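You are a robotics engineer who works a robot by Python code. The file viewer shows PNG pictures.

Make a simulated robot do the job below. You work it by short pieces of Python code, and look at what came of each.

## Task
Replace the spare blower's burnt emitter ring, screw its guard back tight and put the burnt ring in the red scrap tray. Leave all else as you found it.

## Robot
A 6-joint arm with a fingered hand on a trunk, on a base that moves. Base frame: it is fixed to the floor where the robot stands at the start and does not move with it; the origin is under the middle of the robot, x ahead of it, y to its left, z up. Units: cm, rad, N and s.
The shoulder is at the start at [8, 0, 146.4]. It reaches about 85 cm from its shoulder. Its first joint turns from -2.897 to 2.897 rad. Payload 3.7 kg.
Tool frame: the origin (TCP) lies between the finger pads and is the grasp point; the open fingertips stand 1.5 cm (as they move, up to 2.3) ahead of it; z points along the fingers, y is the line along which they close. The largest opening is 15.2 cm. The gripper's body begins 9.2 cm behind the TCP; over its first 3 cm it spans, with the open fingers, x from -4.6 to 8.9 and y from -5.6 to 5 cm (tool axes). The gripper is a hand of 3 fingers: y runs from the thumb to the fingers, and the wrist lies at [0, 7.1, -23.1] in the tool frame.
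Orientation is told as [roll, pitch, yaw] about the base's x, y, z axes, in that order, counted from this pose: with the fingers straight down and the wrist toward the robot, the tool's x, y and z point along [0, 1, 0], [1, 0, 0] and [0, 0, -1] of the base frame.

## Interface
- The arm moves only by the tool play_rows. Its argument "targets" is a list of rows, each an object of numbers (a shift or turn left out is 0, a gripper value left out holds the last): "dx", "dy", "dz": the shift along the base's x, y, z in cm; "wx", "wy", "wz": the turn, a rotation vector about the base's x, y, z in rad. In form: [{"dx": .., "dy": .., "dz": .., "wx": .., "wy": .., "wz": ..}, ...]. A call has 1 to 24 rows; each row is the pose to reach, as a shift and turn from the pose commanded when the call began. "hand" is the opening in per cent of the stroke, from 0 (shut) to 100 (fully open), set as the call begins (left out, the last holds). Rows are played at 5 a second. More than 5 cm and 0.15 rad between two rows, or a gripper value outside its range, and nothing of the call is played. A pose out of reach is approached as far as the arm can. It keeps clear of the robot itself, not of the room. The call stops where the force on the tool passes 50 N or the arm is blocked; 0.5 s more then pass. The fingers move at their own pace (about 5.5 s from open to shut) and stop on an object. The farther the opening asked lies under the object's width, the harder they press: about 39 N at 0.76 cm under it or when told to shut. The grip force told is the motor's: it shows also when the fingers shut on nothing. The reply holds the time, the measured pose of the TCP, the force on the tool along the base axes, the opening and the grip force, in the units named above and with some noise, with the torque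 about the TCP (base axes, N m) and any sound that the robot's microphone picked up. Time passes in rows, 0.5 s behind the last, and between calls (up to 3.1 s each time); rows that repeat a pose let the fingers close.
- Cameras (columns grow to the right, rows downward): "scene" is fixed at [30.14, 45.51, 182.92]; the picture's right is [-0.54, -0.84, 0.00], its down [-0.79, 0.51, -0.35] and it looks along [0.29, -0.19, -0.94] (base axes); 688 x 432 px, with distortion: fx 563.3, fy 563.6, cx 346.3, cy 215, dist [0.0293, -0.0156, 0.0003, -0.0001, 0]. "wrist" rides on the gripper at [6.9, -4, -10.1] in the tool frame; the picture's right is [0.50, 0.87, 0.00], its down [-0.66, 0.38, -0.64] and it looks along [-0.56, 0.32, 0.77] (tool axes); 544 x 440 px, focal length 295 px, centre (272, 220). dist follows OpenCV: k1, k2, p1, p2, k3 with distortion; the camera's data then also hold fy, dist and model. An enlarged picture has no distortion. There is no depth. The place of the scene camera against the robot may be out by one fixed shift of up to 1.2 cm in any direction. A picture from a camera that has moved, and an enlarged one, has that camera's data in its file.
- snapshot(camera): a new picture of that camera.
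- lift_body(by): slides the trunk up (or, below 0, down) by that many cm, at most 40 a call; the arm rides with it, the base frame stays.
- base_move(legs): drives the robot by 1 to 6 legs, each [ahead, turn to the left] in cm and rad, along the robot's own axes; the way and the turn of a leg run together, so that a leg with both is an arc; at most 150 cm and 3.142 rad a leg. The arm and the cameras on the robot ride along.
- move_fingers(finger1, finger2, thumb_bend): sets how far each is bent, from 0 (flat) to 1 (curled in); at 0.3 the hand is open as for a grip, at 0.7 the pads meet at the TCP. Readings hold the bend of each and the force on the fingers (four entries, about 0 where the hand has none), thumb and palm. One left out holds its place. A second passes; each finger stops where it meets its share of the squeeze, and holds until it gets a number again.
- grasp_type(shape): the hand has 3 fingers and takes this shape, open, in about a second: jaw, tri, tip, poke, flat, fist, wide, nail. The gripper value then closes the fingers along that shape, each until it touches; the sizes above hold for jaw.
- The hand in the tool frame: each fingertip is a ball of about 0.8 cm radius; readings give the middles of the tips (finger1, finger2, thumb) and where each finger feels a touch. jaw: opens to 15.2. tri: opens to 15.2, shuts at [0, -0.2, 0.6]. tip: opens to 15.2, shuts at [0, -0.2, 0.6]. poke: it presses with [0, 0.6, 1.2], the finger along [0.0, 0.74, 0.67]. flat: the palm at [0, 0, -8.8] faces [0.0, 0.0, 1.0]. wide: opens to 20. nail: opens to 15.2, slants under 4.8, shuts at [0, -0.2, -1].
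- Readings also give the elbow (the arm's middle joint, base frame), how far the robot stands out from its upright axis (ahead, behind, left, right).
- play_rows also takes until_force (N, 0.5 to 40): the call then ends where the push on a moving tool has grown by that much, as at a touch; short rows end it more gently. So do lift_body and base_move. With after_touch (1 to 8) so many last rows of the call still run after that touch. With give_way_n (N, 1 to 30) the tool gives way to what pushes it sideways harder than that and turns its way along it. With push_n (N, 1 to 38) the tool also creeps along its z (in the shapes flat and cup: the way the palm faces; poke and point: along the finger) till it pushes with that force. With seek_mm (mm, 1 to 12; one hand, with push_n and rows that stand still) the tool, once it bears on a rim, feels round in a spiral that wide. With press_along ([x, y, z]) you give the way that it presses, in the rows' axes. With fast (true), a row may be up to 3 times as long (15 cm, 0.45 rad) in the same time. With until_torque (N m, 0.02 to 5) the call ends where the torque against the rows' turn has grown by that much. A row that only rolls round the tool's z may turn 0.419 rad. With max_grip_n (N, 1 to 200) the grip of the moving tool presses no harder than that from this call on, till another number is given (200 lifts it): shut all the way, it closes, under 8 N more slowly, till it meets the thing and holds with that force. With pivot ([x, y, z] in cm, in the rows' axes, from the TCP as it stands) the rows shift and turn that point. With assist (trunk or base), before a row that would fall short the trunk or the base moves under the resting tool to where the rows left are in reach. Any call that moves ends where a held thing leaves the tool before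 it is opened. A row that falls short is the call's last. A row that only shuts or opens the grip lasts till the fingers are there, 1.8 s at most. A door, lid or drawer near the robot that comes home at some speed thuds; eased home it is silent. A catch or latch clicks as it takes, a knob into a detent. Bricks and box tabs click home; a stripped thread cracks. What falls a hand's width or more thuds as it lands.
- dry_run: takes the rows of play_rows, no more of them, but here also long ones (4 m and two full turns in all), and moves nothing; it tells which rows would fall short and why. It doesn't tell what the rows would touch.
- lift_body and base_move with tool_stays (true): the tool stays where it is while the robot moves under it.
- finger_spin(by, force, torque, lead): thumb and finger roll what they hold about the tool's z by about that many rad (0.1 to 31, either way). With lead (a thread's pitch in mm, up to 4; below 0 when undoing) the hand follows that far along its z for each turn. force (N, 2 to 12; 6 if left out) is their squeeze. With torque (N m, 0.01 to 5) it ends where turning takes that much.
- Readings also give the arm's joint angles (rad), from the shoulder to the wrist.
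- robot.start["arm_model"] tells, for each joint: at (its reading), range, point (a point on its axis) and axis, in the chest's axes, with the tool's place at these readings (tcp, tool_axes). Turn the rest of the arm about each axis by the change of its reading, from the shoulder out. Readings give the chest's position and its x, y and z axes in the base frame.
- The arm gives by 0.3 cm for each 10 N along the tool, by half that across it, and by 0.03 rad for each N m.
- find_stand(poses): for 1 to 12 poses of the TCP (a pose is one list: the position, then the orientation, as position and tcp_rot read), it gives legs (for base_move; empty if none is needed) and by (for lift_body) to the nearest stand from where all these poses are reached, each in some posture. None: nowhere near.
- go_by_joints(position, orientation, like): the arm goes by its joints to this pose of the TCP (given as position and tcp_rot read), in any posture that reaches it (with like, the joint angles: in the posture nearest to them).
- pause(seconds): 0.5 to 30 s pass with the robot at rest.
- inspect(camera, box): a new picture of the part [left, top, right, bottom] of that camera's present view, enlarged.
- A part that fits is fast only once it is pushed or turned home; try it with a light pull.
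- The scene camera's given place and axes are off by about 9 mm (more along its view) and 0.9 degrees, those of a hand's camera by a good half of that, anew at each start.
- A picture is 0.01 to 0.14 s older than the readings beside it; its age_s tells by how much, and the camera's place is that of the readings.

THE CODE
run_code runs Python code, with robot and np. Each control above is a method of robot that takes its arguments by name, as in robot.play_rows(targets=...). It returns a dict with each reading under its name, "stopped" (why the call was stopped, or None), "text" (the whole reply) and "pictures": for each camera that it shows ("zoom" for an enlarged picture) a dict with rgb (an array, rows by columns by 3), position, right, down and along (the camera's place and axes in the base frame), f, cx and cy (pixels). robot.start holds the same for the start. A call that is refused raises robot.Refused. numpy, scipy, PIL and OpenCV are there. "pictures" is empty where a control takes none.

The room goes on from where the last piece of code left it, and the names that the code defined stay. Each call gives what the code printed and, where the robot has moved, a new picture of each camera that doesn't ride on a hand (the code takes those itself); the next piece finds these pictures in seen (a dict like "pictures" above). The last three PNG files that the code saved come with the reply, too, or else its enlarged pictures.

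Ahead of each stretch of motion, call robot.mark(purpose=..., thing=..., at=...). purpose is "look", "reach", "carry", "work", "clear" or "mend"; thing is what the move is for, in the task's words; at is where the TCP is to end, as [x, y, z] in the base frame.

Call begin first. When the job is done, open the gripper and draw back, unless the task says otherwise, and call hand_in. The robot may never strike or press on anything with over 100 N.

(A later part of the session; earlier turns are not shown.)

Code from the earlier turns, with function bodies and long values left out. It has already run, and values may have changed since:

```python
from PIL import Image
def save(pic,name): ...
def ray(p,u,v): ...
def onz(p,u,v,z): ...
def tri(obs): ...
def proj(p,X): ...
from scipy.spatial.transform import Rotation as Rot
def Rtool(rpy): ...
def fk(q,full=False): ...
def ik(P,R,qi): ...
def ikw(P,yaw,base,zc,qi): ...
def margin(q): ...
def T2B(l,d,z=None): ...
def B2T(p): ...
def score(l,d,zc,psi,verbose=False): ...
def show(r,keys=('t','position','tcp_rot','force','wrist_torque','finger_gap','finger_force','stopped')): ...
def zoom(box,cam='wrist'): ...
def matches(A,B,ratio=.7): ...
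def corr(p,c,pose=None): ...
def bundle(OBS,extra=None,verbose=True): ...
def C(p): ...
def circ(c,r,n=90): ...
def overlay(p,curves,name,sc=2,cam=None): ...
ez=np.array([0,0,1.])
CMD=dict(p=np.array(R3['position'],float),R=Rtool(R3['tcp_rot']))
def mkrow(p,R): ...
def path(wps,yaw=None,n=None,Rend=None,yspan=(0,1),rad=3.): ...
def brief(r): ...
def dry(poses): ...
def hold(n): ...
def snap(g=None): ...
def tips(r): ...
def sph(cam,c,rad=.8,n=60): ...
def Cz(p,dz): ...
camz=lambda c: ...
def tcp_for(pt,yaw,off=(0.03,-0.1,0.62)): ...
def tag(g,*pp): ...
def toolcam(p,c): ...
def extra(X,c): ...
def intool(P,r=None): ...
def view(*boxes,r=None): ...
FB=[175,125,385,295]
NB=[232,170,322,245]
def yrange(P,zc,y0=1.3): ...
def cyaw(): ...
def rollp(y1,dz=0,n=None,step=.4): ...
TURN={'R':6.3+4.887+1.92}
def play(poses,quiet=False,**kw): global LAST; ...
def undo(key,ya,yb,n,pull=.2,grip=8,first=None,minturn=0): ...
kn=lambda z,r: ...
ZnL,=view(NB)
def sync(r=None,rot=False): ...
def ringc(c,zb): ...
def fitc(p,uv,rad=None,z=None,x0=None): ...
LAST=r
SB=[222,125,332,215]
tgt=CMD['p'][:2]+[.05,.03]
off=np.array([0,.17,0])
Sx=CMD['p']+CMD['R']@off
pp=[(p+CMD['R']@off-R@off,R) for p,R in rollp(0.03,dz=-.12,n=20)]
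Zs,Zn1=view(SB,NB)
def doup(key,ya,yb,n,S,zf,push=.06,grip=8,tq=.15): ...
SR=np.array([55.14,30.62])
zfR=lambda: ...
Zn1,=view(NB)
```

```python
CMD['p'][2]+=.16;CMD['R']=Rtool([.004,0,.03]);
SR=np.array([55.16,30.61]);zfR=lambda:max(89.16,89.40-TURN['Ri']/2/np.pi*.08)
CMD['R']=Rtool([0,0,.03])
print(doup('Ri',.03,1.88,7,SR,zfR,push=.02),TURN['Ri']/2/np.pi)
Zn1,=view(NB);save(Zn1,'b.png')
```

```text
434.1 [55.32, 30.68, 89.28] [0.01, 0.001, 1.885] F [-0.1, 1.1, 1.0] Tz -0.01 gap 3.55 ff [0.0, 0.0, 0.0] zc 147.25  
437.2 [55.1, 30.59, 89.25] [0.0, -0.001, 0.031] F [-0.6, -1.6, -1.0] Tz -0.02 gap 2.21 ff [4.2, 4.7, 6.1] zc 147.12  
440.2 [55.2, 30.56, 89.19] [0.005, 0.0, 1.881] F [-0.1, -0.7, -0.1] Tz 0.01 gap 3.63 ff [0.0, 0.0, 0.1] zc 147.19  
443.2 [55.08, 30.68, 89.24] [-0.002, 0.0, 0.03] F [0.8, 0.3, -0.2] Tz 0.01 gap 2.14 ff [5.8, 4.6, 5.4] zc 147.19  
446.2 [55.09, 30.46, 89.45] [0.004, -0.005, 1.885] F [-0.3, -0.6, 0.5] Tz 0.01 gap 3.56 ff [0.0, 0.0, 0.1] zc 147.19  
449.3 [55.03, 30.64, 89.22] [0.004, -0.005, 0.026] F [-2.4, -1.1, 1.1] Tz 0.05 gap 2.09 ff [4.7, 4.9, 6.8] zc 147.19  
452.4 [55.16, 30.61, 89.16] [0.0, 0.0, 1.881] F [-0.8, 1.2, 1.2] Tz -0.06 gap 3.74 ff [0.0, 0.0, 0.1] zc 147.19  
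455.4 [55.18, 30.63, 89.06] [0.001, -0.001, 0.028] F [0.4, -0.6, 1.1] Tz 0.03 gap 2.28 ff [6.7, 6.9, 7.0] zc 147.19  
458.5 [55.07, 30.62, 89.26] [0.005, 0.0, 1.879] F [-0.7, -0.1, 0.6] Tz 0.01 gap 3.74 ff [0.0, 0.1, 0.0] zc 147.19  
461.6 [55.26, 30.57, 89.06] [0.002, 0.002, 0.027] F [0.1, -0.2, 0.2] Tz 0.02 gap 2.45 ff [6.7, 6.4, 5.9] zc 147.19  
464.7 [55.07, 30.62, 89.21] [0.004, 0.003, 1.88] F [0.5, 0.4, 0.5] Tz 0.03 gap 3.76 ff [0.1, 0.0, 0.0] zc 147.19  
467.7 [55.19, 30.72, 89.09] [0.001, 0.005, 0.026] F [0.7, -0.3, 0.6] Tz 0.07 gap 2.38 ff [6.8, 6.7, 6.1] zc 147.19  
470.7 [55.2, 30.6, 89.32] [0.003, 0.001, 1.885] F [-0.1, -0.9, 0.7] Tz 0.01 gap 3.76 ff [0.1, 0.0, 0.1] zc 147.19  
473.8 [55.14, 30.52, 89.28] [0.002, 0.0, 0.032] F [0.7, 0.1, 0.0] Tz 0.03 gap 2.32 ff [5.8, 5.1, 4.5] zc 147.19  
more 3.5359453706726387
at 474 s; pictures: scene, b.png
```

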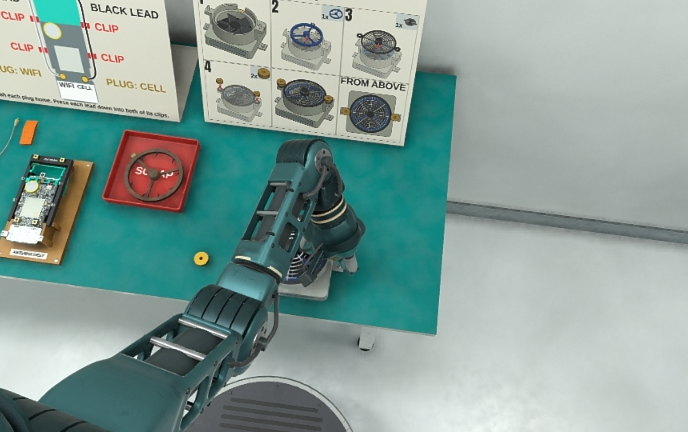

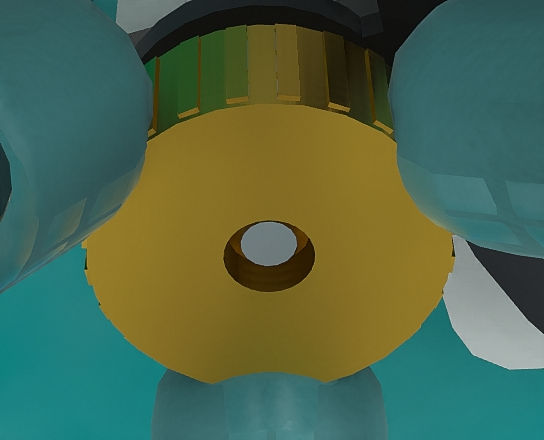

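```python
zfR=lambda:89.14
res=doup('Ri',.03,1.88,1,SR,zfR,push=.0);print(res)
def back(yb,S,z):
    pp=rollp(yb);p0=CMD['p'].copy();p1=np.r_[S,z]
    ss=(1-np.cos(np.pi*np.arange(1,len(pp)+1)/len(pp)))/2
    return play(hold(1)+[(p0+(p1-p0)*s,R) for (p,R),s in zip(pp,ss)],hand=24,quiet=True)
def lin(y1,n):
    dy=y1-cyaw();return [(CMD['p'].copy(),Rot.from_rotvec(ez*dy*k/n).as_matrix()@CMD['R']) for k in range(1,n+1)]
if res=='more':
    back(1.88,SR,89.12);r=play(hold(2),hand=0,max_grip_n=9,quiet=True);Za,=view(NB)
    r=play(lin(.03,22),until_torque=.15);TURN['Ri']+=1.88-r['tcp_rot'][2]
Zb,=view(NB);Image.fromarray(np.hstack([z['rgb'] for z in (Za,Zb)]).astype(np.uint8)).save('a.png');print(TURN['Ri']/2/np.pi)
```

```text
476.9 [55.17, 30.63, 89.19] [0.005, 0.0, 1.881] F [-0.2, 0.3, 1.4] Tz -0.01 gap 3.56 ff [0.0, 0.0, 0.1] zc 147.19  
480.0 [55.03, 30.69, 89.13] [0.002, -0.001, 0.029] F [-0.2, 0.0, 1.0] Tz 0.02 gap 2.02 ff [7.1, 7.3, 8.5] zc 147.19  
more
483.0 [55.08, 30.69, 89.19] [0.007, 0.0, 1.884] F [0.1, 0.1, -0.2] Tz -0.01 gap 3.59 ff [0.0, 0.0, 0.0] zc 147.19  
484.3 [55.11, 30.65, 89.15] [0.008, -0.001, 1.88] F [0.38, -0.34, 0.06] Tz -0.02 gap 2.03 ff [7.0, 7.6, 9.2] zc 147.19  
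t: 489.3 | position: [55.03, 30.61, 89.07] | tcp_rot: [0.002, -0.002, 0.03] | force: [-0.4, -0.3, 0.2] | wrist_torque: [-0.02, 0.01, 0.03] | finger_gap: 2.0 | finger_force: 9.3 | bend: [0.65, 0.65, 0.65] | finger forces: [7.5, 7.4, 0.0, 0.0, 8.6, 0.1] | fingertips: [[1.59, 0.87, 0.62], [-1.61, 0.9, 0.57], [-0.05, -1.78, 0.54]] | touch: [[1.11, 0.63, 0.58], [-1.12, 0.72, 0.64], [-0.03, -1.16, 0.66]] | joint angles: [0.218, 0.384, 0.0, 1.14, -0.585, -1.918, -1.038] | joints allow a turn about the tool's z of: [0.175, -1.92] | chest position: [30.49, 69.25, 147.19] | STOP: None
4.124977815055743
at 489 s; pictures: scene, a.png
```

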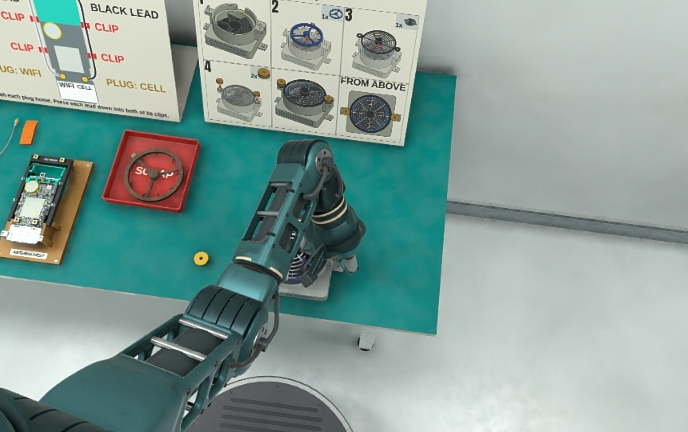

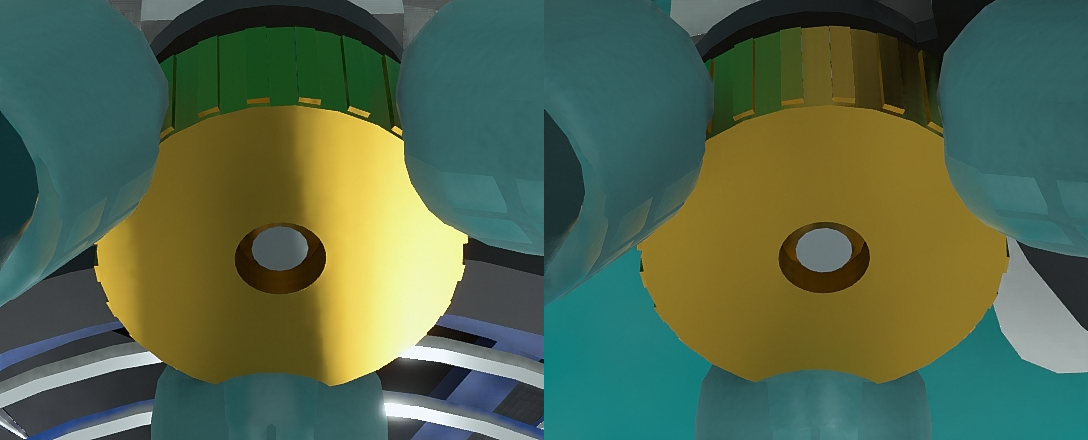

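```python
back(1.0,SR,89.12);r=play(hold(2),hand=0,max_grip_n=11,quiet=True);Za,=view(NB)
pp=lin(.88,3);r=play(pp,until_torque=.18,quiet=True);Zb,=view(NB)
Image.fromarray(np.hstack([z['rgb'] for z in (Za,Zb)]).astype(np.uint8)).save('a.png')
```

```text
491.6 [55.04, 30.65, 89.09] [0.006, -0.001, 1.0] F [0.6, 0.0, 0.1] Tz 0.03 gap 3.57 ff [0.1, 0.0, 0.0] zc 147.19  
493.0 [55.24, 30.57, 89.16] [0.005, -0.003, 1.001] F [0.14, -0.06, 0.14] Tz 0.01 gap 2.02 ff [10.0, 10.1, 9.7] zc 147.19  
493.9 [55.25, 30.56, 89.17] [0.004, -0.002, 0.884] F [0.4, -0.7, -0.2] Tz 0.04 gap 2.08 ff [10.2, 10.1, 9.9] zc 147.19
at 494 s; pictures: scene, a.png
```

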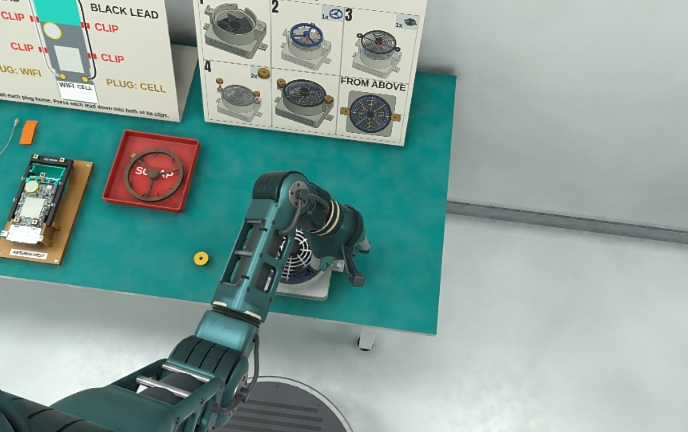

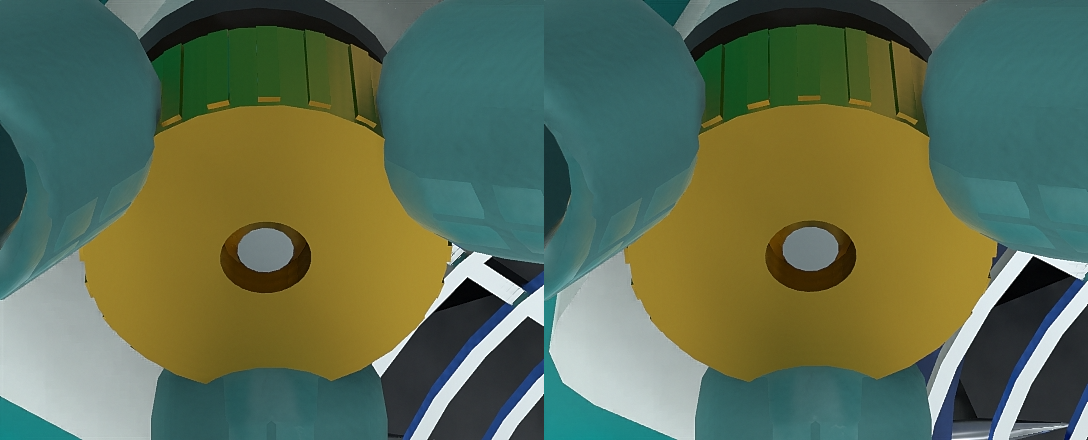

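```python
pp=lin(.48,8);r=play(pp,until_torque=.16,quiet=True);Zc,=view(NB)
Image.fromarray(np.hstack([z['rgb'] for z in (Zb,Zc)]).astype(np.uint8)).save('a.png')
```

```text
495.8 [55.27, 30.57, 89.17] [0.0, 0.0, 0.485] F [-0.4, 0.4, 0.0] Tz 0.08 gap 2.08 ff [10.3, 10.1, 10.0] zc 147.19
at 496 s; pictures: scene, a.png
```

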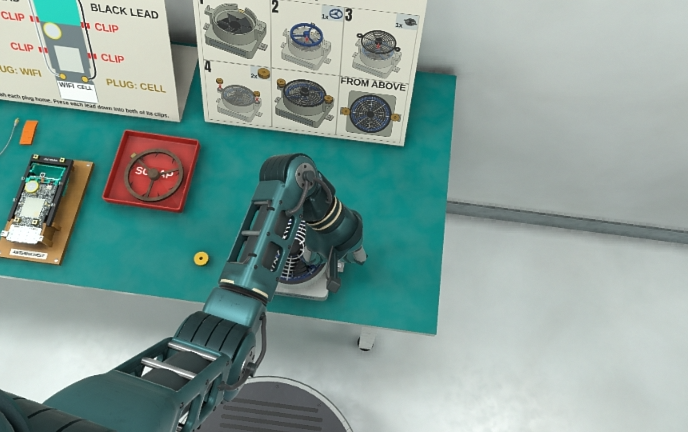

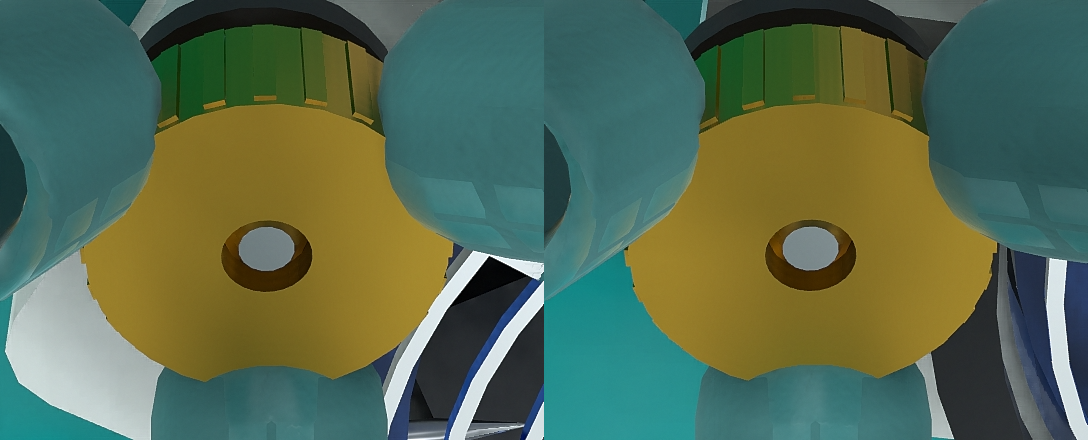

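```python
pp=lin(.03,9);r=play(pp,until_torque=.13);Zd,=view(NB)
Image.fromarray(np.hstack([z['rgb'] for z in (Zc,Zd)]).astype(np.uint8)).save('a.png')
```

```text
t: 498.6 | position: [55.29, 30.56, 89.14] | tcp_rot: [-0.001, -0.003, 0.038] | force: [-0.7, 0.7, 0.2] | wrist_torque: [0.0, -0.02, 0.23] | finger_gap: 2.09 | finger_force: 11.2 | bend: [0.65, 0.65, 0.64] | finger forces: [11.0, 10.7, 0.0, 0.1, 11.1, 0.0] | fingertips: [[1.5, 0.88, 0.64], [-1.51, 0.86, 0.6], [0.04, -1.91, 0.62]] | touch: [[0.98, 0.72, 0.56], [-1.2, 0.64, 0.63], [0.13, -1.25, 0.61]] | joint angles: [0.215, 0.38, 0.0, 1.145, -0.588, -1.913, -1.044] | joints allow a turn about the tool's z of: [0.175, -1.92] | chest position: [30.49, 69.27, 147.2] | STOP: None
at 499 s; pictures: scene, a.png
```

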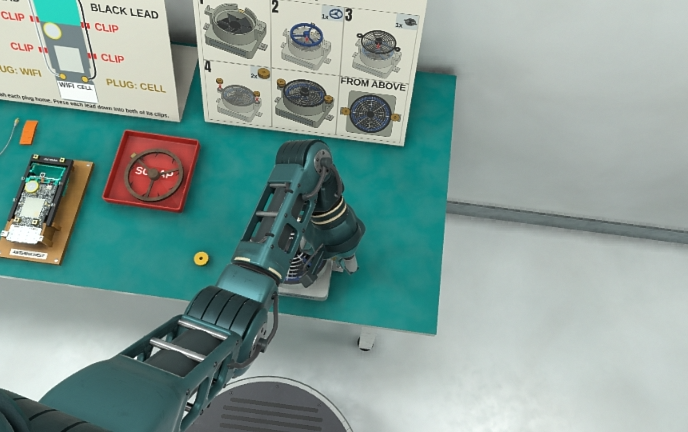

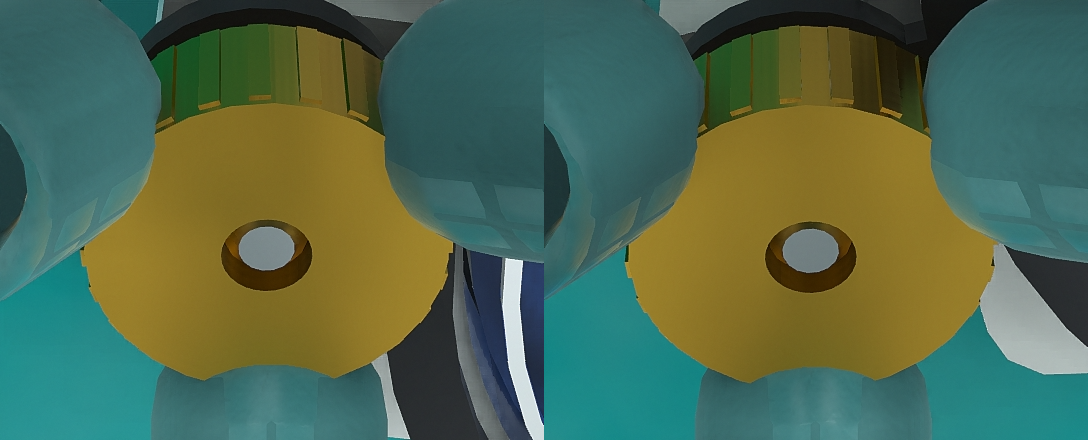

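```python
nutLtab=onz(C(ZnL),271,275.5,81.45);print(nutLtab)
robot.mark(purpose='clear',thing='right guard nut',at=[55.15,30.62,93])
r=play(hold(1),hand=27,quiet=True)
robot.mark(purpose='reach',thing='left guard nut',at=[*map(float,nutLtab[:2]),81.72])
pp=path([np.r_[CMD['p'][:2],93],np.r_[nutLtab[:2],93],np.r_[nutLtab[:2],83.6]],yaw=1.8,n=23,rad=3.5,yspan=(0,.9));dry(pp)
r=play(pp,quiet=True)
Z,=view(FB);overlay(Z,[circ(nutLtab,1.3)],'a.png')
```

```text
[69.724 51.607 81.45 ]
500.0 [55.29, 30.55, 89.16] [0.001, -0.005, 0.03] F [0.13, -0.11, 0.17] Tz -0.01 gap 3.96 ff [0.0, 0.0, 0.0] zc 147.19  
every row is in reach
fingertips at the last pose, as now bent (base frame): [[66.9, 52.4, 82.9], [71.8, 53.6, 82.9], [70.3, 48.8, 83.0]]
504.9 [69.65, 51.71, 83.65] [0.001, -0.005, 1.798] F [0.2, 0.4, -0.4] Tz -0.01 gap 3.96 ff [0.0, 0.1, 0.0] zc 147.19
at 505 s; pictures: scene, a.png
```

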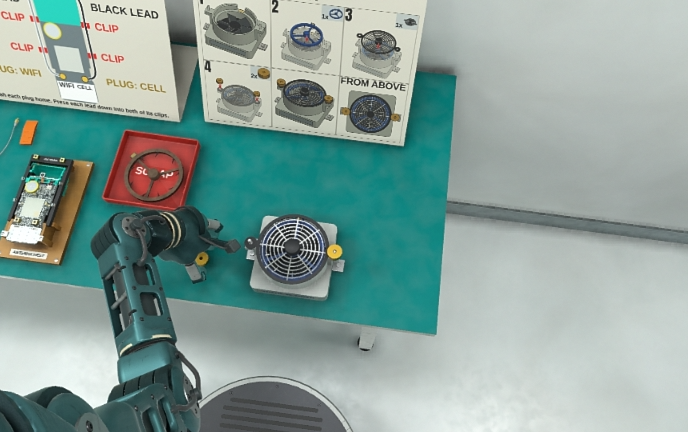

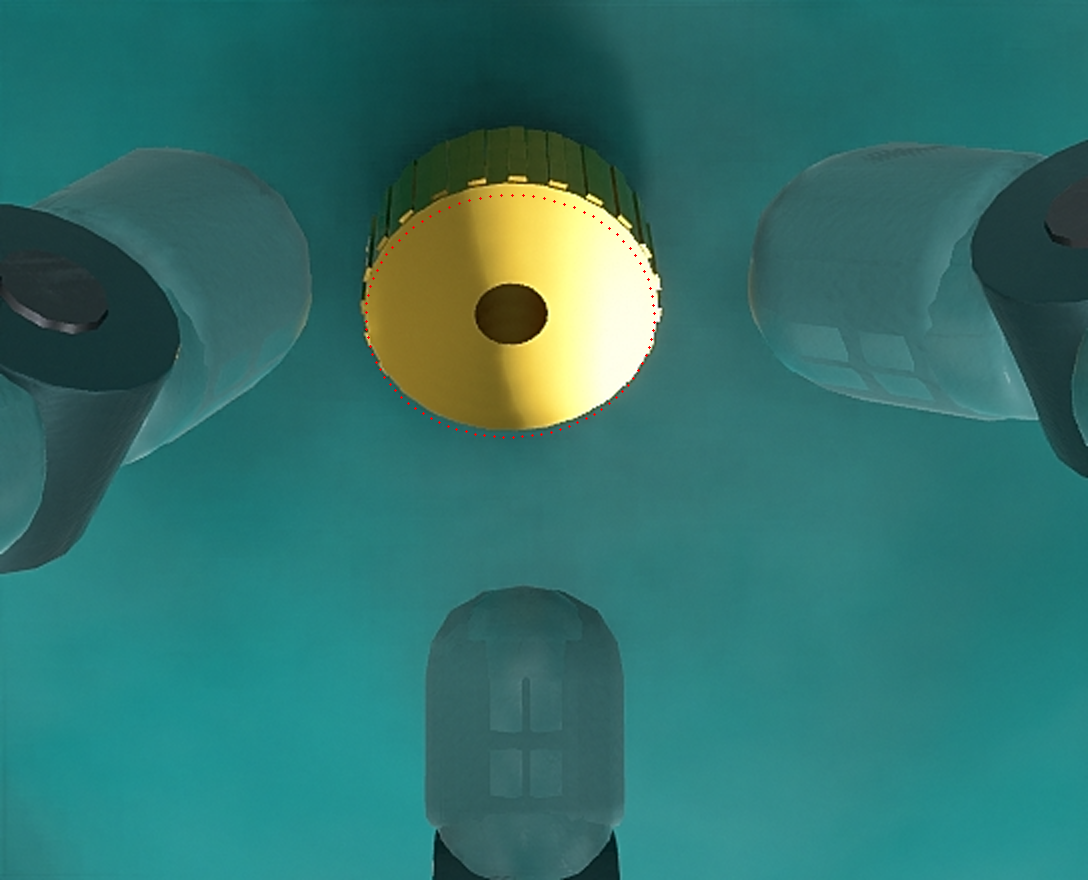

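```python
n_=onz(C(Z),255.5,157,81.45);print(n_)
CMD['R']=Rtool([0.001,-0.003,1.8])
r=play(path([np.r_[n_[:2]+[.02,-.08],81.70]],yaw=1.8,n=5),until_force=3,quiet=True)
r=play(hold(2),hand=0,max_grip_n=8);RL1=r
Zn0,=view(NB)
robot.mark(purpose='carry',thing='left guard nut',at=[65.18,42.33,89.4])
pp=path([np.r_[CMD['p'][:2],92.3],[65.17,42.27,92.3],[65.17,42.27,90.75]],yaw=2.28,n=14,rad=3.5,yspan=(.3,1));dry(pp)
r=play(pp,quiet=True)
Zs,Zn1=view(SB,NB);save(Zs,'a.png');save(Zn1,'b.png')
```

```text
[69.643 51.547 81.45 ]
506.2 [69.72, 51.36, 81.66] [0.001, -0.005, 1.796] F [0.1, -0.4, 0.0] Tz -0.03 gap 3.96 ff [0.0, 0.0, 0.0] zc 147.19  
t: 507.5 | position: [69.61, 51.54, 81.71] | tcp_rot: [0.003, -0.005, 1.796] | force: [0.1, 0.1, -0.5] | mean force: [-0.04, -0.01, 0.19] | wrist_torque: [0.0, 0.01, -0.04] | finger_gap: 2.08 | finger_force: 8.2 | bend: [0.65, 0.65, 0.64] | finger forces: [8.2, 8.3, 0.0, 0.1, 7.6, 0.0] | fingertips: [[1.6, 0.85, 0.66], [-1.58, 0.93, 0.63], [0.01, -1.97, 0.61]] | touch: [[1.13, 0.62, 0.54], [-0.95, 0.61, 0.51], [0.09, -1.38, 0.55]] | joint angles: [-0.517, 0.112, 0.0, 1.248, -0.698, -1.15, -1.754] | joints allow a turn about the tool's z of: [5.236, -0.873] | chest position: [30.51, 69.28, 147.19] | STOP: None
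every row is in reach
fingertips at the last pose, as now bent (base frame): [[63.3, 41.9, 90.2], [65.7, 44.0, 90.2], [66.4, 40.9, 90.2]]
510.7 [65.25, 42.31, 90.85] [0.005, 0.002, 2.279] F [0.4, -0.6, 0.5] Tz 0.0 gap 2.08 ff [8.1, 8.1, 7.7] zc 147.19
at 511 s; pictures: scene, a.png, b.png
```

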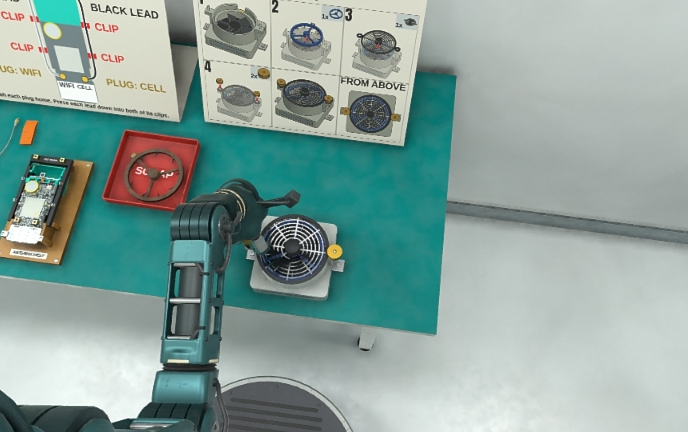

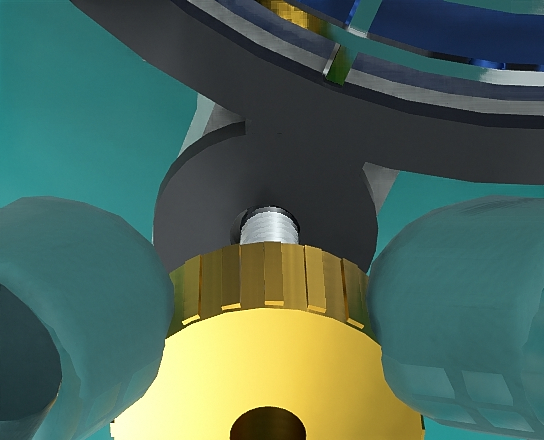

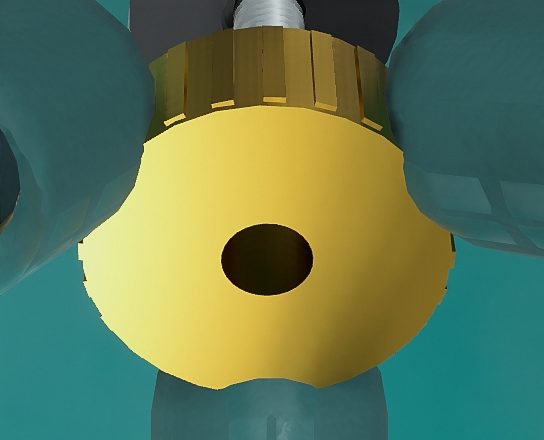

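```python
n_=onz(C(Zn1),267,259.5,LAST['position'][2]-.2);s_=onz(C(Zs),270,237,87.37);print(n_,s_,s_-n_,intool(n_),CMD['p'])
overlay(Zs,[circ(s_,.3,40),circ(np.r_[n_[:2],87.37],.3,40),circ(n_,1.3)],'a.png')
```

```text
[65.277 42.279 90.65 ] [65.209 42.3   87.37 ] [-0.068  0.021 -3.28 ] [-0.001 -0.041  0.2  ] [65.17 42.27 90.75]
at 511 s; pictures: a.png
```

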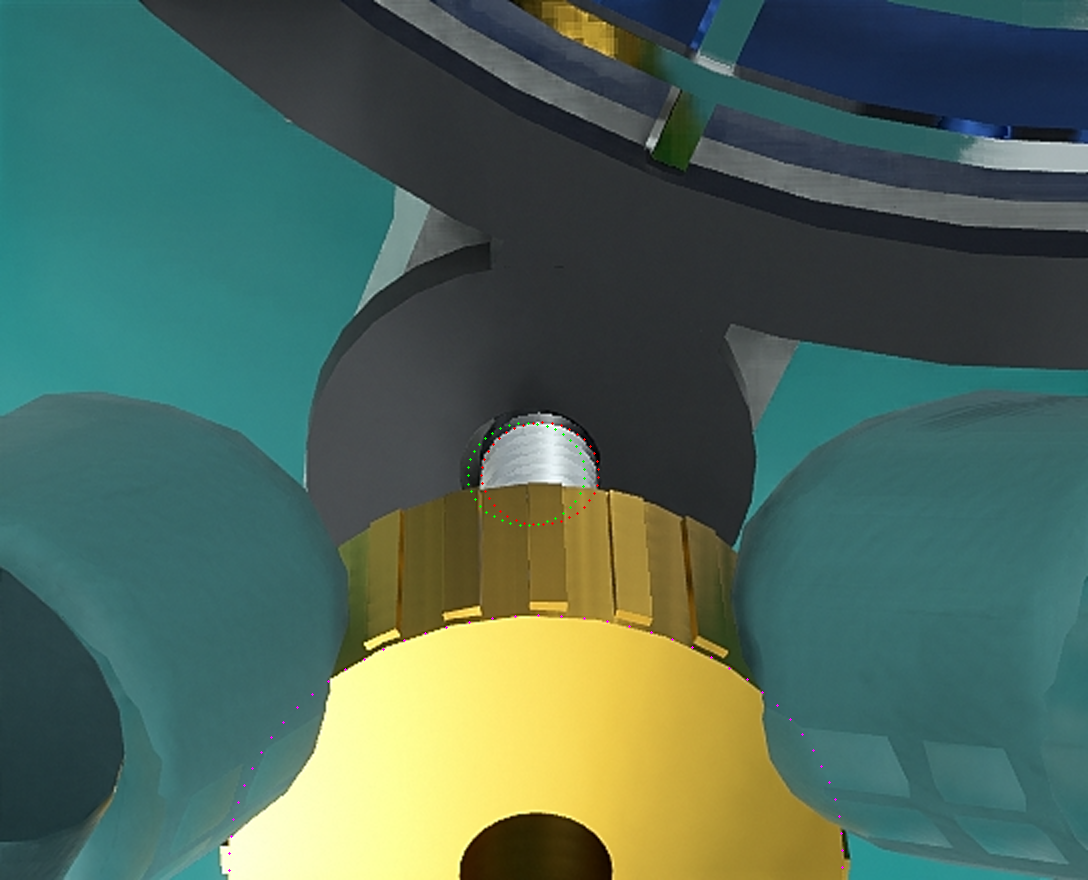

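```python
tgt=CMD['p'][:2]+[-.04,.02]
r=play(path([np.r_[tgt,90.6],np.r_[tgt,89.25]],n=10,rad=.08),until_force=4,quiet=True)
Zs,Zn1=view(SB,NB);save(Zs,'a.png');save(Zn1,'b.png')
```

```text
512.9 [65.08, 42.22, 89.37] [0.004, 0.003, 2.279] F [1.2, -0.2, -0.3] Tz 0.01 gap 2.17 ff [6.9, 7.5, 7.8] zc 147.19
at 513 s; pictures: scene, a.png, b.png
```

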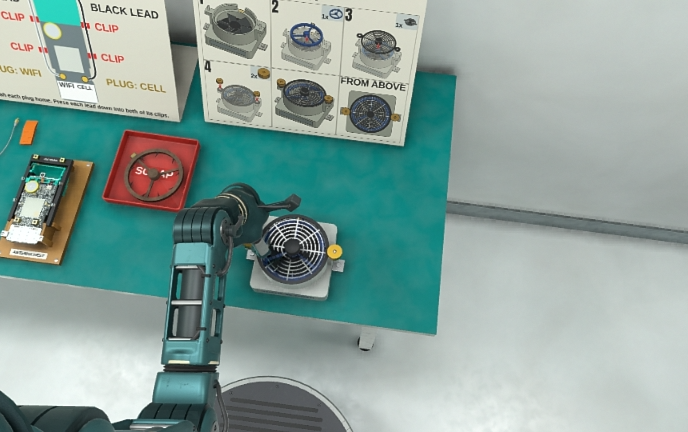

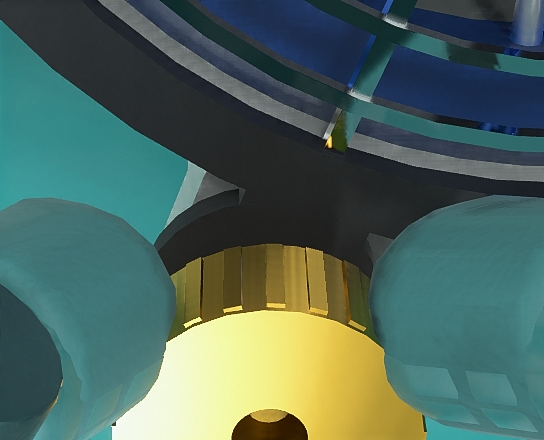

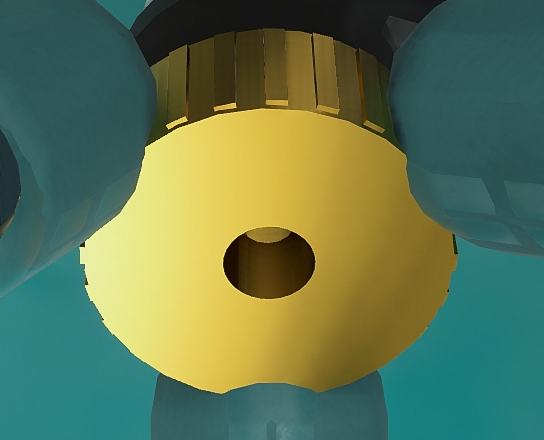

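```python
robot.mark(purpose='work',thing='left guard nut',at=[65.18,42.33,89.1])
pp=rollp(0.52,dz=-.12,n=12);r=play(pp,until_torque=.15,quiet=True);TURN['Li']=1.76
SLL=np.array([65.16,42.30]);zfL=lambda:max(89.12,89.36-TURN['Li']/2/np.pi*.08)
print(doup('Li',.52,2.28,4,SLL,zfL,push=.04),TURN['Li']/2/np.pi)
Zn1,=view(NB);save(Zn1,'b.png')
```

```text
515.6 [65.2, 42.18, 89.3] [0.003, 0.001, 0.517] F [1.7, -0.8, 2.9] Tz 0.0 gap 2.21 ff [7.0, 8.2, 7.5] zc 147.19  
519.3 [65.11, 42.25, 89.41] [0.004, 0.008, 2.282] F [-0.4, -0.1, -0.7] Tz 0.0 gap 3.6 ff [0.1, 0.0, 0.0] zc 147.19  
522.0 [65.15, 42.34, 89.31] [-0.002, 0.005, 0.518] F [0.2, -1.3, -0.4] Tz 0.01 gap 2.12 ff [7.4, 7.6, 6.8] zc 147.19  
525.0 [65.18, 42.34, 89.32] [0.004, 0.007, 2.276] F [-0.4, -0.8, 0.3] Tz -0.01 gap 3.51 ff [0.1, 0.0, 0.0] zc 147.19  
527.8 [65.13, 42.24, 89.32] [-0.003, 0.001, 0.517] F [0.4, -0.6, 1.6] Tz 0.03 gap 2.16 ff [7.2, 7.5, 7.0] zc 147.19  
530.5 [65.14, 42.28, 89.32] [0.006, -0.001, 2.279] F [0.0, -0.1, -0.6] Tz -0.01 gap 3.54 ff [0.1, 0.0, 0.0] zc 147.19  
533.2 [65.26, 42.36, 89.24] [-0.006, 0.003, 0.52] F [0.9, 0.1, 0.5] Tz -0.02 gap 2.27 ff [7.2, 7.8, 6.3] zc 147.19  
536.0 [65.21, 42.28, 89.43] [0.002, 0.001, 2.278] F [0.4, 0.5, -0.2] Tz -0.02 gap 3.62 ff [0.0, 0.0, 0.1] zc 147.19  
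538.9 [65.09, 42.26, 89.37] [0.001, 0.003, 0.516] F [2.4, -1.8, 0.7] Tz 0.01 gap 2.34 ff [4.5, 6.3, 4.2] zc 147.18  
more 1.401995893696506
at 539 s; pictures: scene, b.png
```

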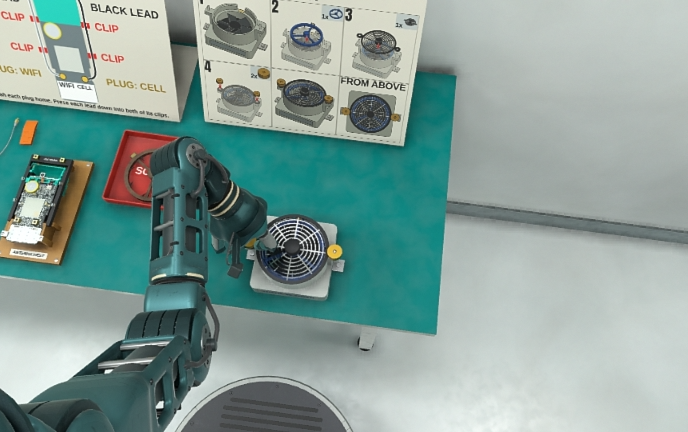

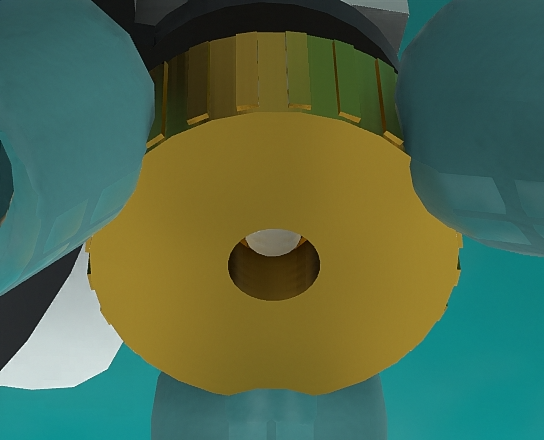

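```python
SLL=np.array([65.18,42.28]);zfL=lambda:max(89.08,89.33-TURN['Li']/2/np.pi*.08)
print(doup('Li',.52,2.28,9,SLL,zfL,push=.0),TURN['Li']/2/np.pi)
Zn1,=view(NB);save(Zn1,'b.png')
```

```text
541.9 [65.12, 42.21, 89.39] [0.006, 0.004, 2.283] F [0.0, 0.1, -1.1] Tz -0.01 gap 3.84 ff [0.0, 0.0, 0.0] zc 147.18  
544.6 [65.08, 42.45, 89.14] [0.001, 0.004, 0.523] F [-1.2, 0.6, 0.1] Tz 0.03 gap 2.4 ff [7.0, 6.3, 6.5] zc 147.24  
547.4 [65.2, 42.42, 89.17] [0.001, -0.002, 2.283] F [-0.4, -0.1, -0.5] Tz -0.01 gap 3.76 ff [0.1, 0.1, 0.0] zc 147.24  
550.5 [65.16, 42.39, 89.12] [0.005, 0.007, 0.52] F [2.0, 1.1, -0.2] Tz 0.04 gap 2.25 ff [5.4, 4.2, 4.7] zc 147.2  
553.3 [65.13, 42.32, 89.28] [0.007, 0.002, 2.279] F [-0.2, -0.4, 0.2] Tz -0.02 gap 3.6 ff [0.0, 0.1, 0.0] zc 147.2  
556.5 [65.11, 42.36, 89.17] [-0.001, 0.001, 0.519] F [1.3, -0.4, -0.7] Tz 0.01 gap 2.29 ff [6.9, 6.9, 6.1] zc 147.2  
559.9 [65.1, 42.36, 89.16] [0.008, 0.001, 2.274] F [0.1, 1.1, 0.8] Tz 0.01 gap 3.67 ff [0.0, 0.0, 0.0] zc 147.2  
563.0 [65.27, 42.3, 89.09] [0.0, 0.001, 0.523] F [0.3, 0.7, -0.9] Tz 0.02 gap 2.18 ff [7.6, 7.3, 7.0] zc 147.2  
566.6 [65.24, 42.28, 89.1] [0.004, 0.001, 2.279] F [0.6, 0.5, 0.1] Tz 0.02 gap 3.59 ff [0.0, 0.0, 0.0] zc 147.2  
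569.4 [65.26, 42.3, 89.05] [-0.004, 0.009, 0.518] F [2.9, 2.9, 0.3] Tz 0.05 gap 2.25 ff [7.9, 7.4, 5.2] zc 147.26  
572.1 [65.09, 42.19, 89.11] [0.002, 0.003, 2.279] F [0.0, -0.4, 0.1] Tz 0.02 gap 3.61 ff [0.0, 0.0, 0.1] zc 147.31  
575.1 [65.08, 42.33, 89.14] [0.0, 0.001, 0.522] F [-1.1, -0.5, -0.1] Tz 0.03 gap 1.99 ff [4.1, 6.5, 7.2] zc 147.31  
577.9 [65.14, 42.25, 89.15] [0.004, 0.008, 2.28] F [-0.1, -0.6, 0.2] Tz -0.03 gap 3.77 ff [0.0, 0.1, 0.0] zc 147.31  
580.8 [65.17, 42.34, 89.21] [0.001, 0.005, 0.516] F [0.0, 1.6, 0.0] Tz 0.02 gap 2.05 ff [4.4, 4.8, 5.3] zc 147.31  
583.6 [65.1, 42.37, 89.17] [0.005, 0.003, 2.281] F [-0.5, 0.4, -0.9] Tz -0.03 gap 3.52 ff [0.0, 0.1, 0.0] zc 147.31  
586.5 [65.06, 42.19, 89.07] [-0.003, 0.003, 0.519] F [0.7, 0.8, 1.3] Tz 0.02 gap 2.25 ff [4.6, 5.0, 4.5] zc 147.31  
589.4 [65.16, 42.31, 89.18] [0.002, 0.006, 2.279] F [0.4, 0.8, 0.3] Tz -0.03 gap 3.71 ff [0.0, 0.0, 0.1] zc 147.31  
592.2 [65.15, 42.41, 89.08] [0.0, 0.001, 0.52] F [1.2, -0.7, 1.3] Tz 0.03 gap 2.34 ff [5.7, 6.6, 5.0] zc 147.31  
more 3.923010192272127
at 592 s; pictures: scene, b.png
```

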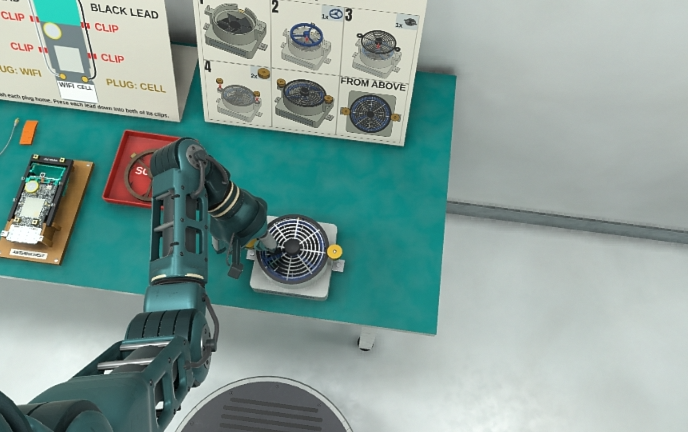

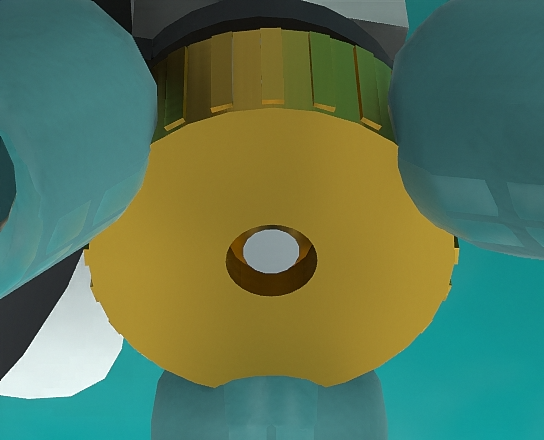

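```python
back(2.28,SLL,89.08);r=play(hold(2),hand=0,max_grip_n=11,quiet=True);Za,=view(NB)
r=play(lin(.52,22),until_torque=.17);TURN['Li']+=2.28-r['tcp_rot'][2]
Zb,=view(NB);Image.fromarray(np.hstack([z['rgb'] for z in (Za,Zb)]).astype(np.uint8)).save('a.png');print(TURN['Li']/2/np.pi)
```

```text
595.1 [65.28, 42.26, 89.13] [-0.001, 0.002, 2.285] F [0.0, -0.6, -0.4] Tz 0.02 gap 3.6 ff [0.1, 0.0, 0.0] zc 147.31  
596.5 [65.21, 42.19, 89.13] [-0.002, 0.002, 2.281] F [0.48, -0.46, 0.29] Tz -0.02 gap 2.04 ff [8.9, 9.7, 11.5] zc 147.31  
t: 601.2 | position: [65.12, 42.34, 89.05] | tcp_rot: [0.002, 0.005, 0.523] | force: [-1.0, 0.6, 0.2] | wrist_torque: [0.0, 0.02, 0.12] | finger_gap: 2.03 | finger_force: 11.3 | bend: [0.65, 0.65, 0.65] | finger forces: [9.7, 9.2, 0.0, 0.0, 10.2, 0.0] | fingertips: [[1.63, 0.96, 0.56], [-1.63, 0.91, 0.64], [0.06, -1.68, 0.59]] | touch: [[1.22, 0.62, 0.62], [-1.08, 0.62, 0.6], [0.01, -1.18, 0.6]] | joint angles: [-0.216, 0.288, 0.0, 1.285, -0.623, -1.925, -1.122] | joints allow a turn about the tool's z of: [0.175, -1.745] | chest position: [30.4, 69.25, 147.32] | STOP: None
4.202645427284587
at 601 s; pictures: scene, a.png
```

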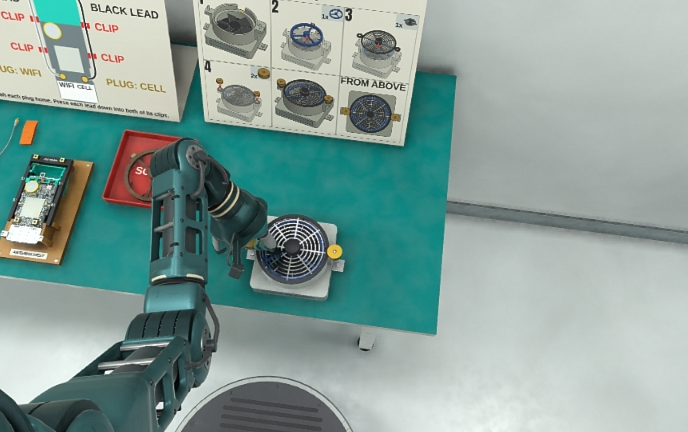

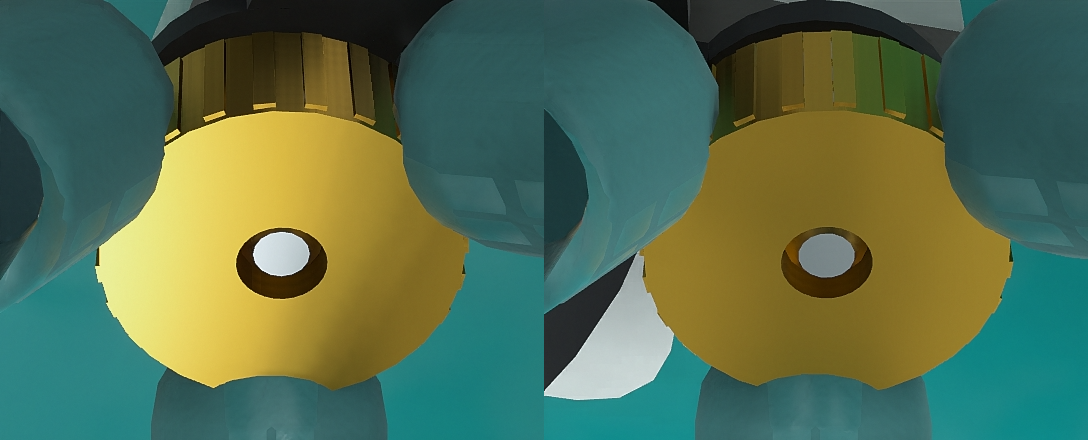

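```python
back(1.2,SLL,89.08);r=play(hold(2),hand=0,max_grip_n=11,quiet=True);Za,=view(NB)
r=play(lin(.72,10),until_torque=.22)
Zb,=view(NB);Image.fromarray(np.hstack([z['rgb'] for z in (Za,Zb)]).astype(np.uint8)).save('a.png')
```

```text
603.3 [65.13, 42.35, 89.07] [0.001, 0.004, 1.203] F [0.5, 0.5, 0.3] Tz 0.02 gap 3.53 ff [0.0, 0.0, 0.1] zc 147.31  
605.2 [65.13, 42.31, 89.06] [0.0, 0.002, 1.196] F [-0.01, -0.44, 0.31] Tz -0.05 gap 2.03 ff [6.6, 7.6, 8.9] zc 147.31  
t: 608.3 | position: [65.2, 42.29, 89.17] | tcp_rot: [0.002, 0.002, 0.726] | force: [-0.4, -1.7, 0.0] | wrist_torque: [-0.02, 0.02, 0.15] | finger_gap: 1.9 | finger_force: 11.3 | bend: [0.65, 0.65, 0.65] | finger forces: [9.7, 9.6, 0.0, 0.0, 11.5, 0.0] | fingertips: [[1.62, 0.87, 0.63], [-1.57, 0.91, 0.62], [0.0, -1.77, 0.57]] | touch: [[1.08, 0.6, 0.58], [-1.04, 0.56, 0.59], [-0.05, -1.27, 0.62]] | joint angles: [-0.232, 0.248, 0.0, 1.347, -0.667, -1.831, -1.292] | joints allow a turn about the tool's z of: [0.349, -1.571] | chest position: [30.39, 69.18, 147.25] | STOP: None
at 608 s; pictures: scene, a.png
```

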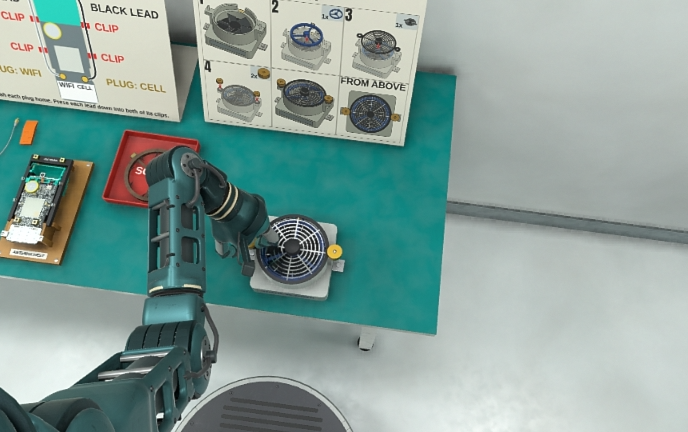

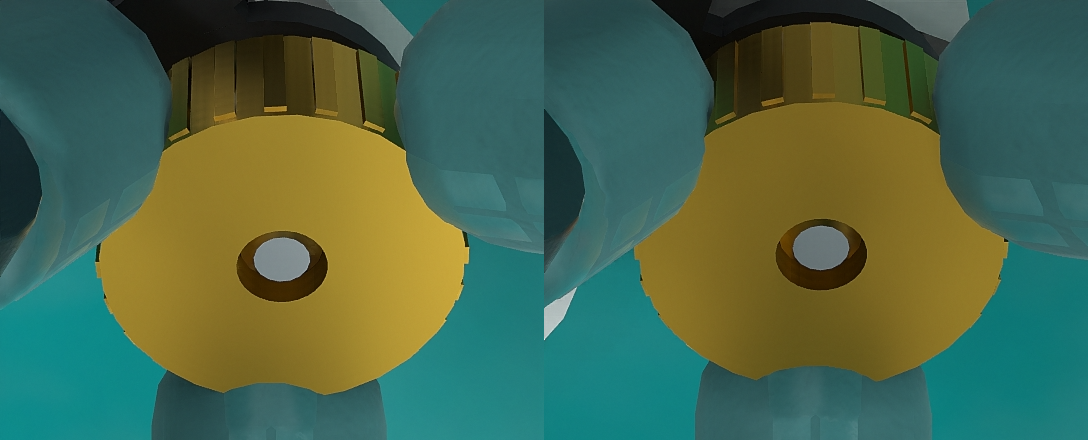

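```python
r=play(hold(1),hand=0,max_grip_n=16,quiet=True);Za,=view(NB)
r=play(lin(.60,4),until_torque=.14);Zb,=view(NB)
Image.fromarray(np.hstack([z['rgb'] for z in (Za,Zb)]).astype(np.uint8)).save('a.png')
```

```text
608.9 [65.21, 42.29, 89.16] [0.002, 0.002, 0.726] F [-1.49, -2.26, 0.13] Tz 0.13 gap 1.9 ff [13.0, 13.9, 15.5] zc 147.25  
t: 610.2 | position: [65.19, 42.27, 89.16] | tcp_rot: [0.002, 0.003, 0.609] | force: [-1.2, -1.4, 0.3] | wrist_torque: [-0.03, -0.01, 0.2] | finger_gap: 1.85 | finger_force: 15.8 | bend: [0.65, 0.65, 0.65] | finger forces: [14.3, 14.4, 0.0, 0.0, 15.7, 0.0] | fingertips: [[1.62, 0.87, 0.63], [-1.53, 0.92, 0.56], [0.05, -1.71, 0.63]] | touch: [[1.08, 0.67, 0.62], [-1.11, 0.57, 0.65], [0.0, -1.16, 0.68]] | joint angles: [-0.223, 0.272, 0.0, 1.309, -0.644, -1.887, -1.196] | joints allow a turn about the tool's z of: [0.175, -1.745] | chest position: [30.58, 69.18, 147.18] | STOP: None
at 610 s; pictures: scene, a.png
```

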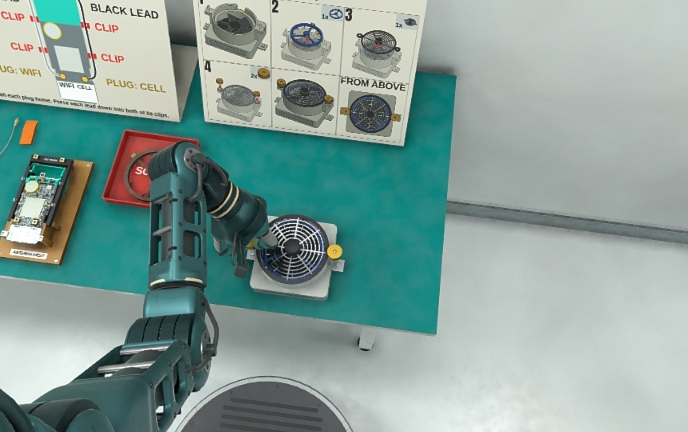

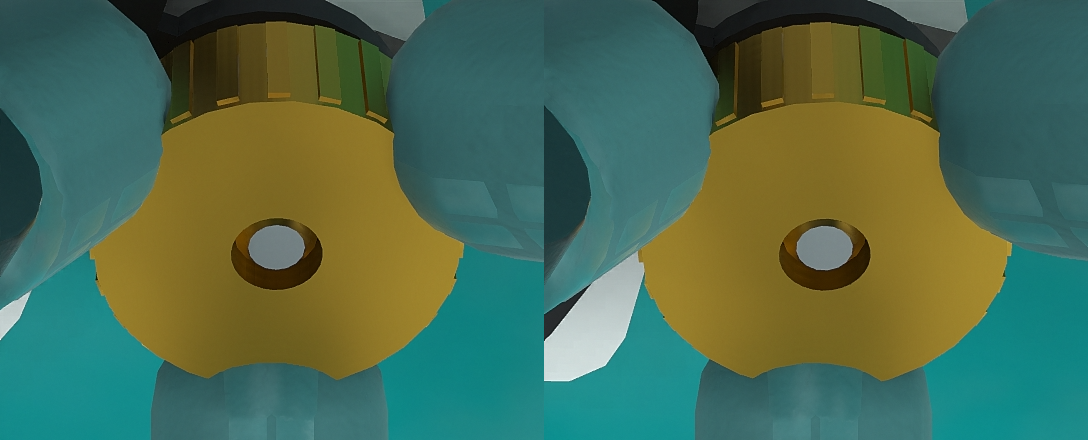

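```python
endp=T2B(44,5,101)
robot.mark(purpose='clear',thing='left guard nut',at=[float(v) for v in endp])
pp=hold(1)+path([np.r_[CMD['p'][:2],96],endp],yaw=1.8,n=17,rad=3);dry(pp)
r=play(hold(1),hand=30,quiet=True)
r=play(pp[1:],hand=100,max_grip_n=200)
F1=zoom([230,195,360,315],'scene');F2=zoom([90,115,215,225],'scene');WF,=view(None)
save(F1,'a.png');save(F2,'b.png');save(WF,'w.png')
```

```text
every row is in reach
fingertips at the last pose, as now bent (base frame): [[64.9, 52.5, 100.5], [67.9, 53.2, 100.4], [67.0, 50.3, 100.5]]
611.5 [65.23, 42.36, 89.28] [0.001, 0.002, 0.599] F [-0.54, -0.53, -0.88] Tz 0.01 gap 4.6 ff [0.1, 0.0, 0.0] zc 147.18  
t: 615.4 | position: [66.75, 51.94, 101.13] | tcp_rot: [0.003, 0.002, 1.801] | force: [-0.1, -0.1, 1.2] | wrist_torque: [-0.02, 0.01, -0.02] | finger_gap: 15.09 | finger_force: 0.0 | bend: [0.3, 0.3, 0.31] | finger forces: [0.1, 0.1, 0.0, 0.0, 0.1, 0.0] | fingertips: [[7.27, 4.28, 0.6], [-7.34, 4.17, 0.6], [0.03, -8.51, 0.63]] | joint angles: [-0.52, 0.044, 0.0, 2.084, -0.648, -1.761, -2.229] | joints allow a turn about the tool's z of: [0.349, -0.698] | chest position: [30.56, 69.19, 147.18] | STOP: None
at 615 s; pictures: scene, a.png, b.png, w.png
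```

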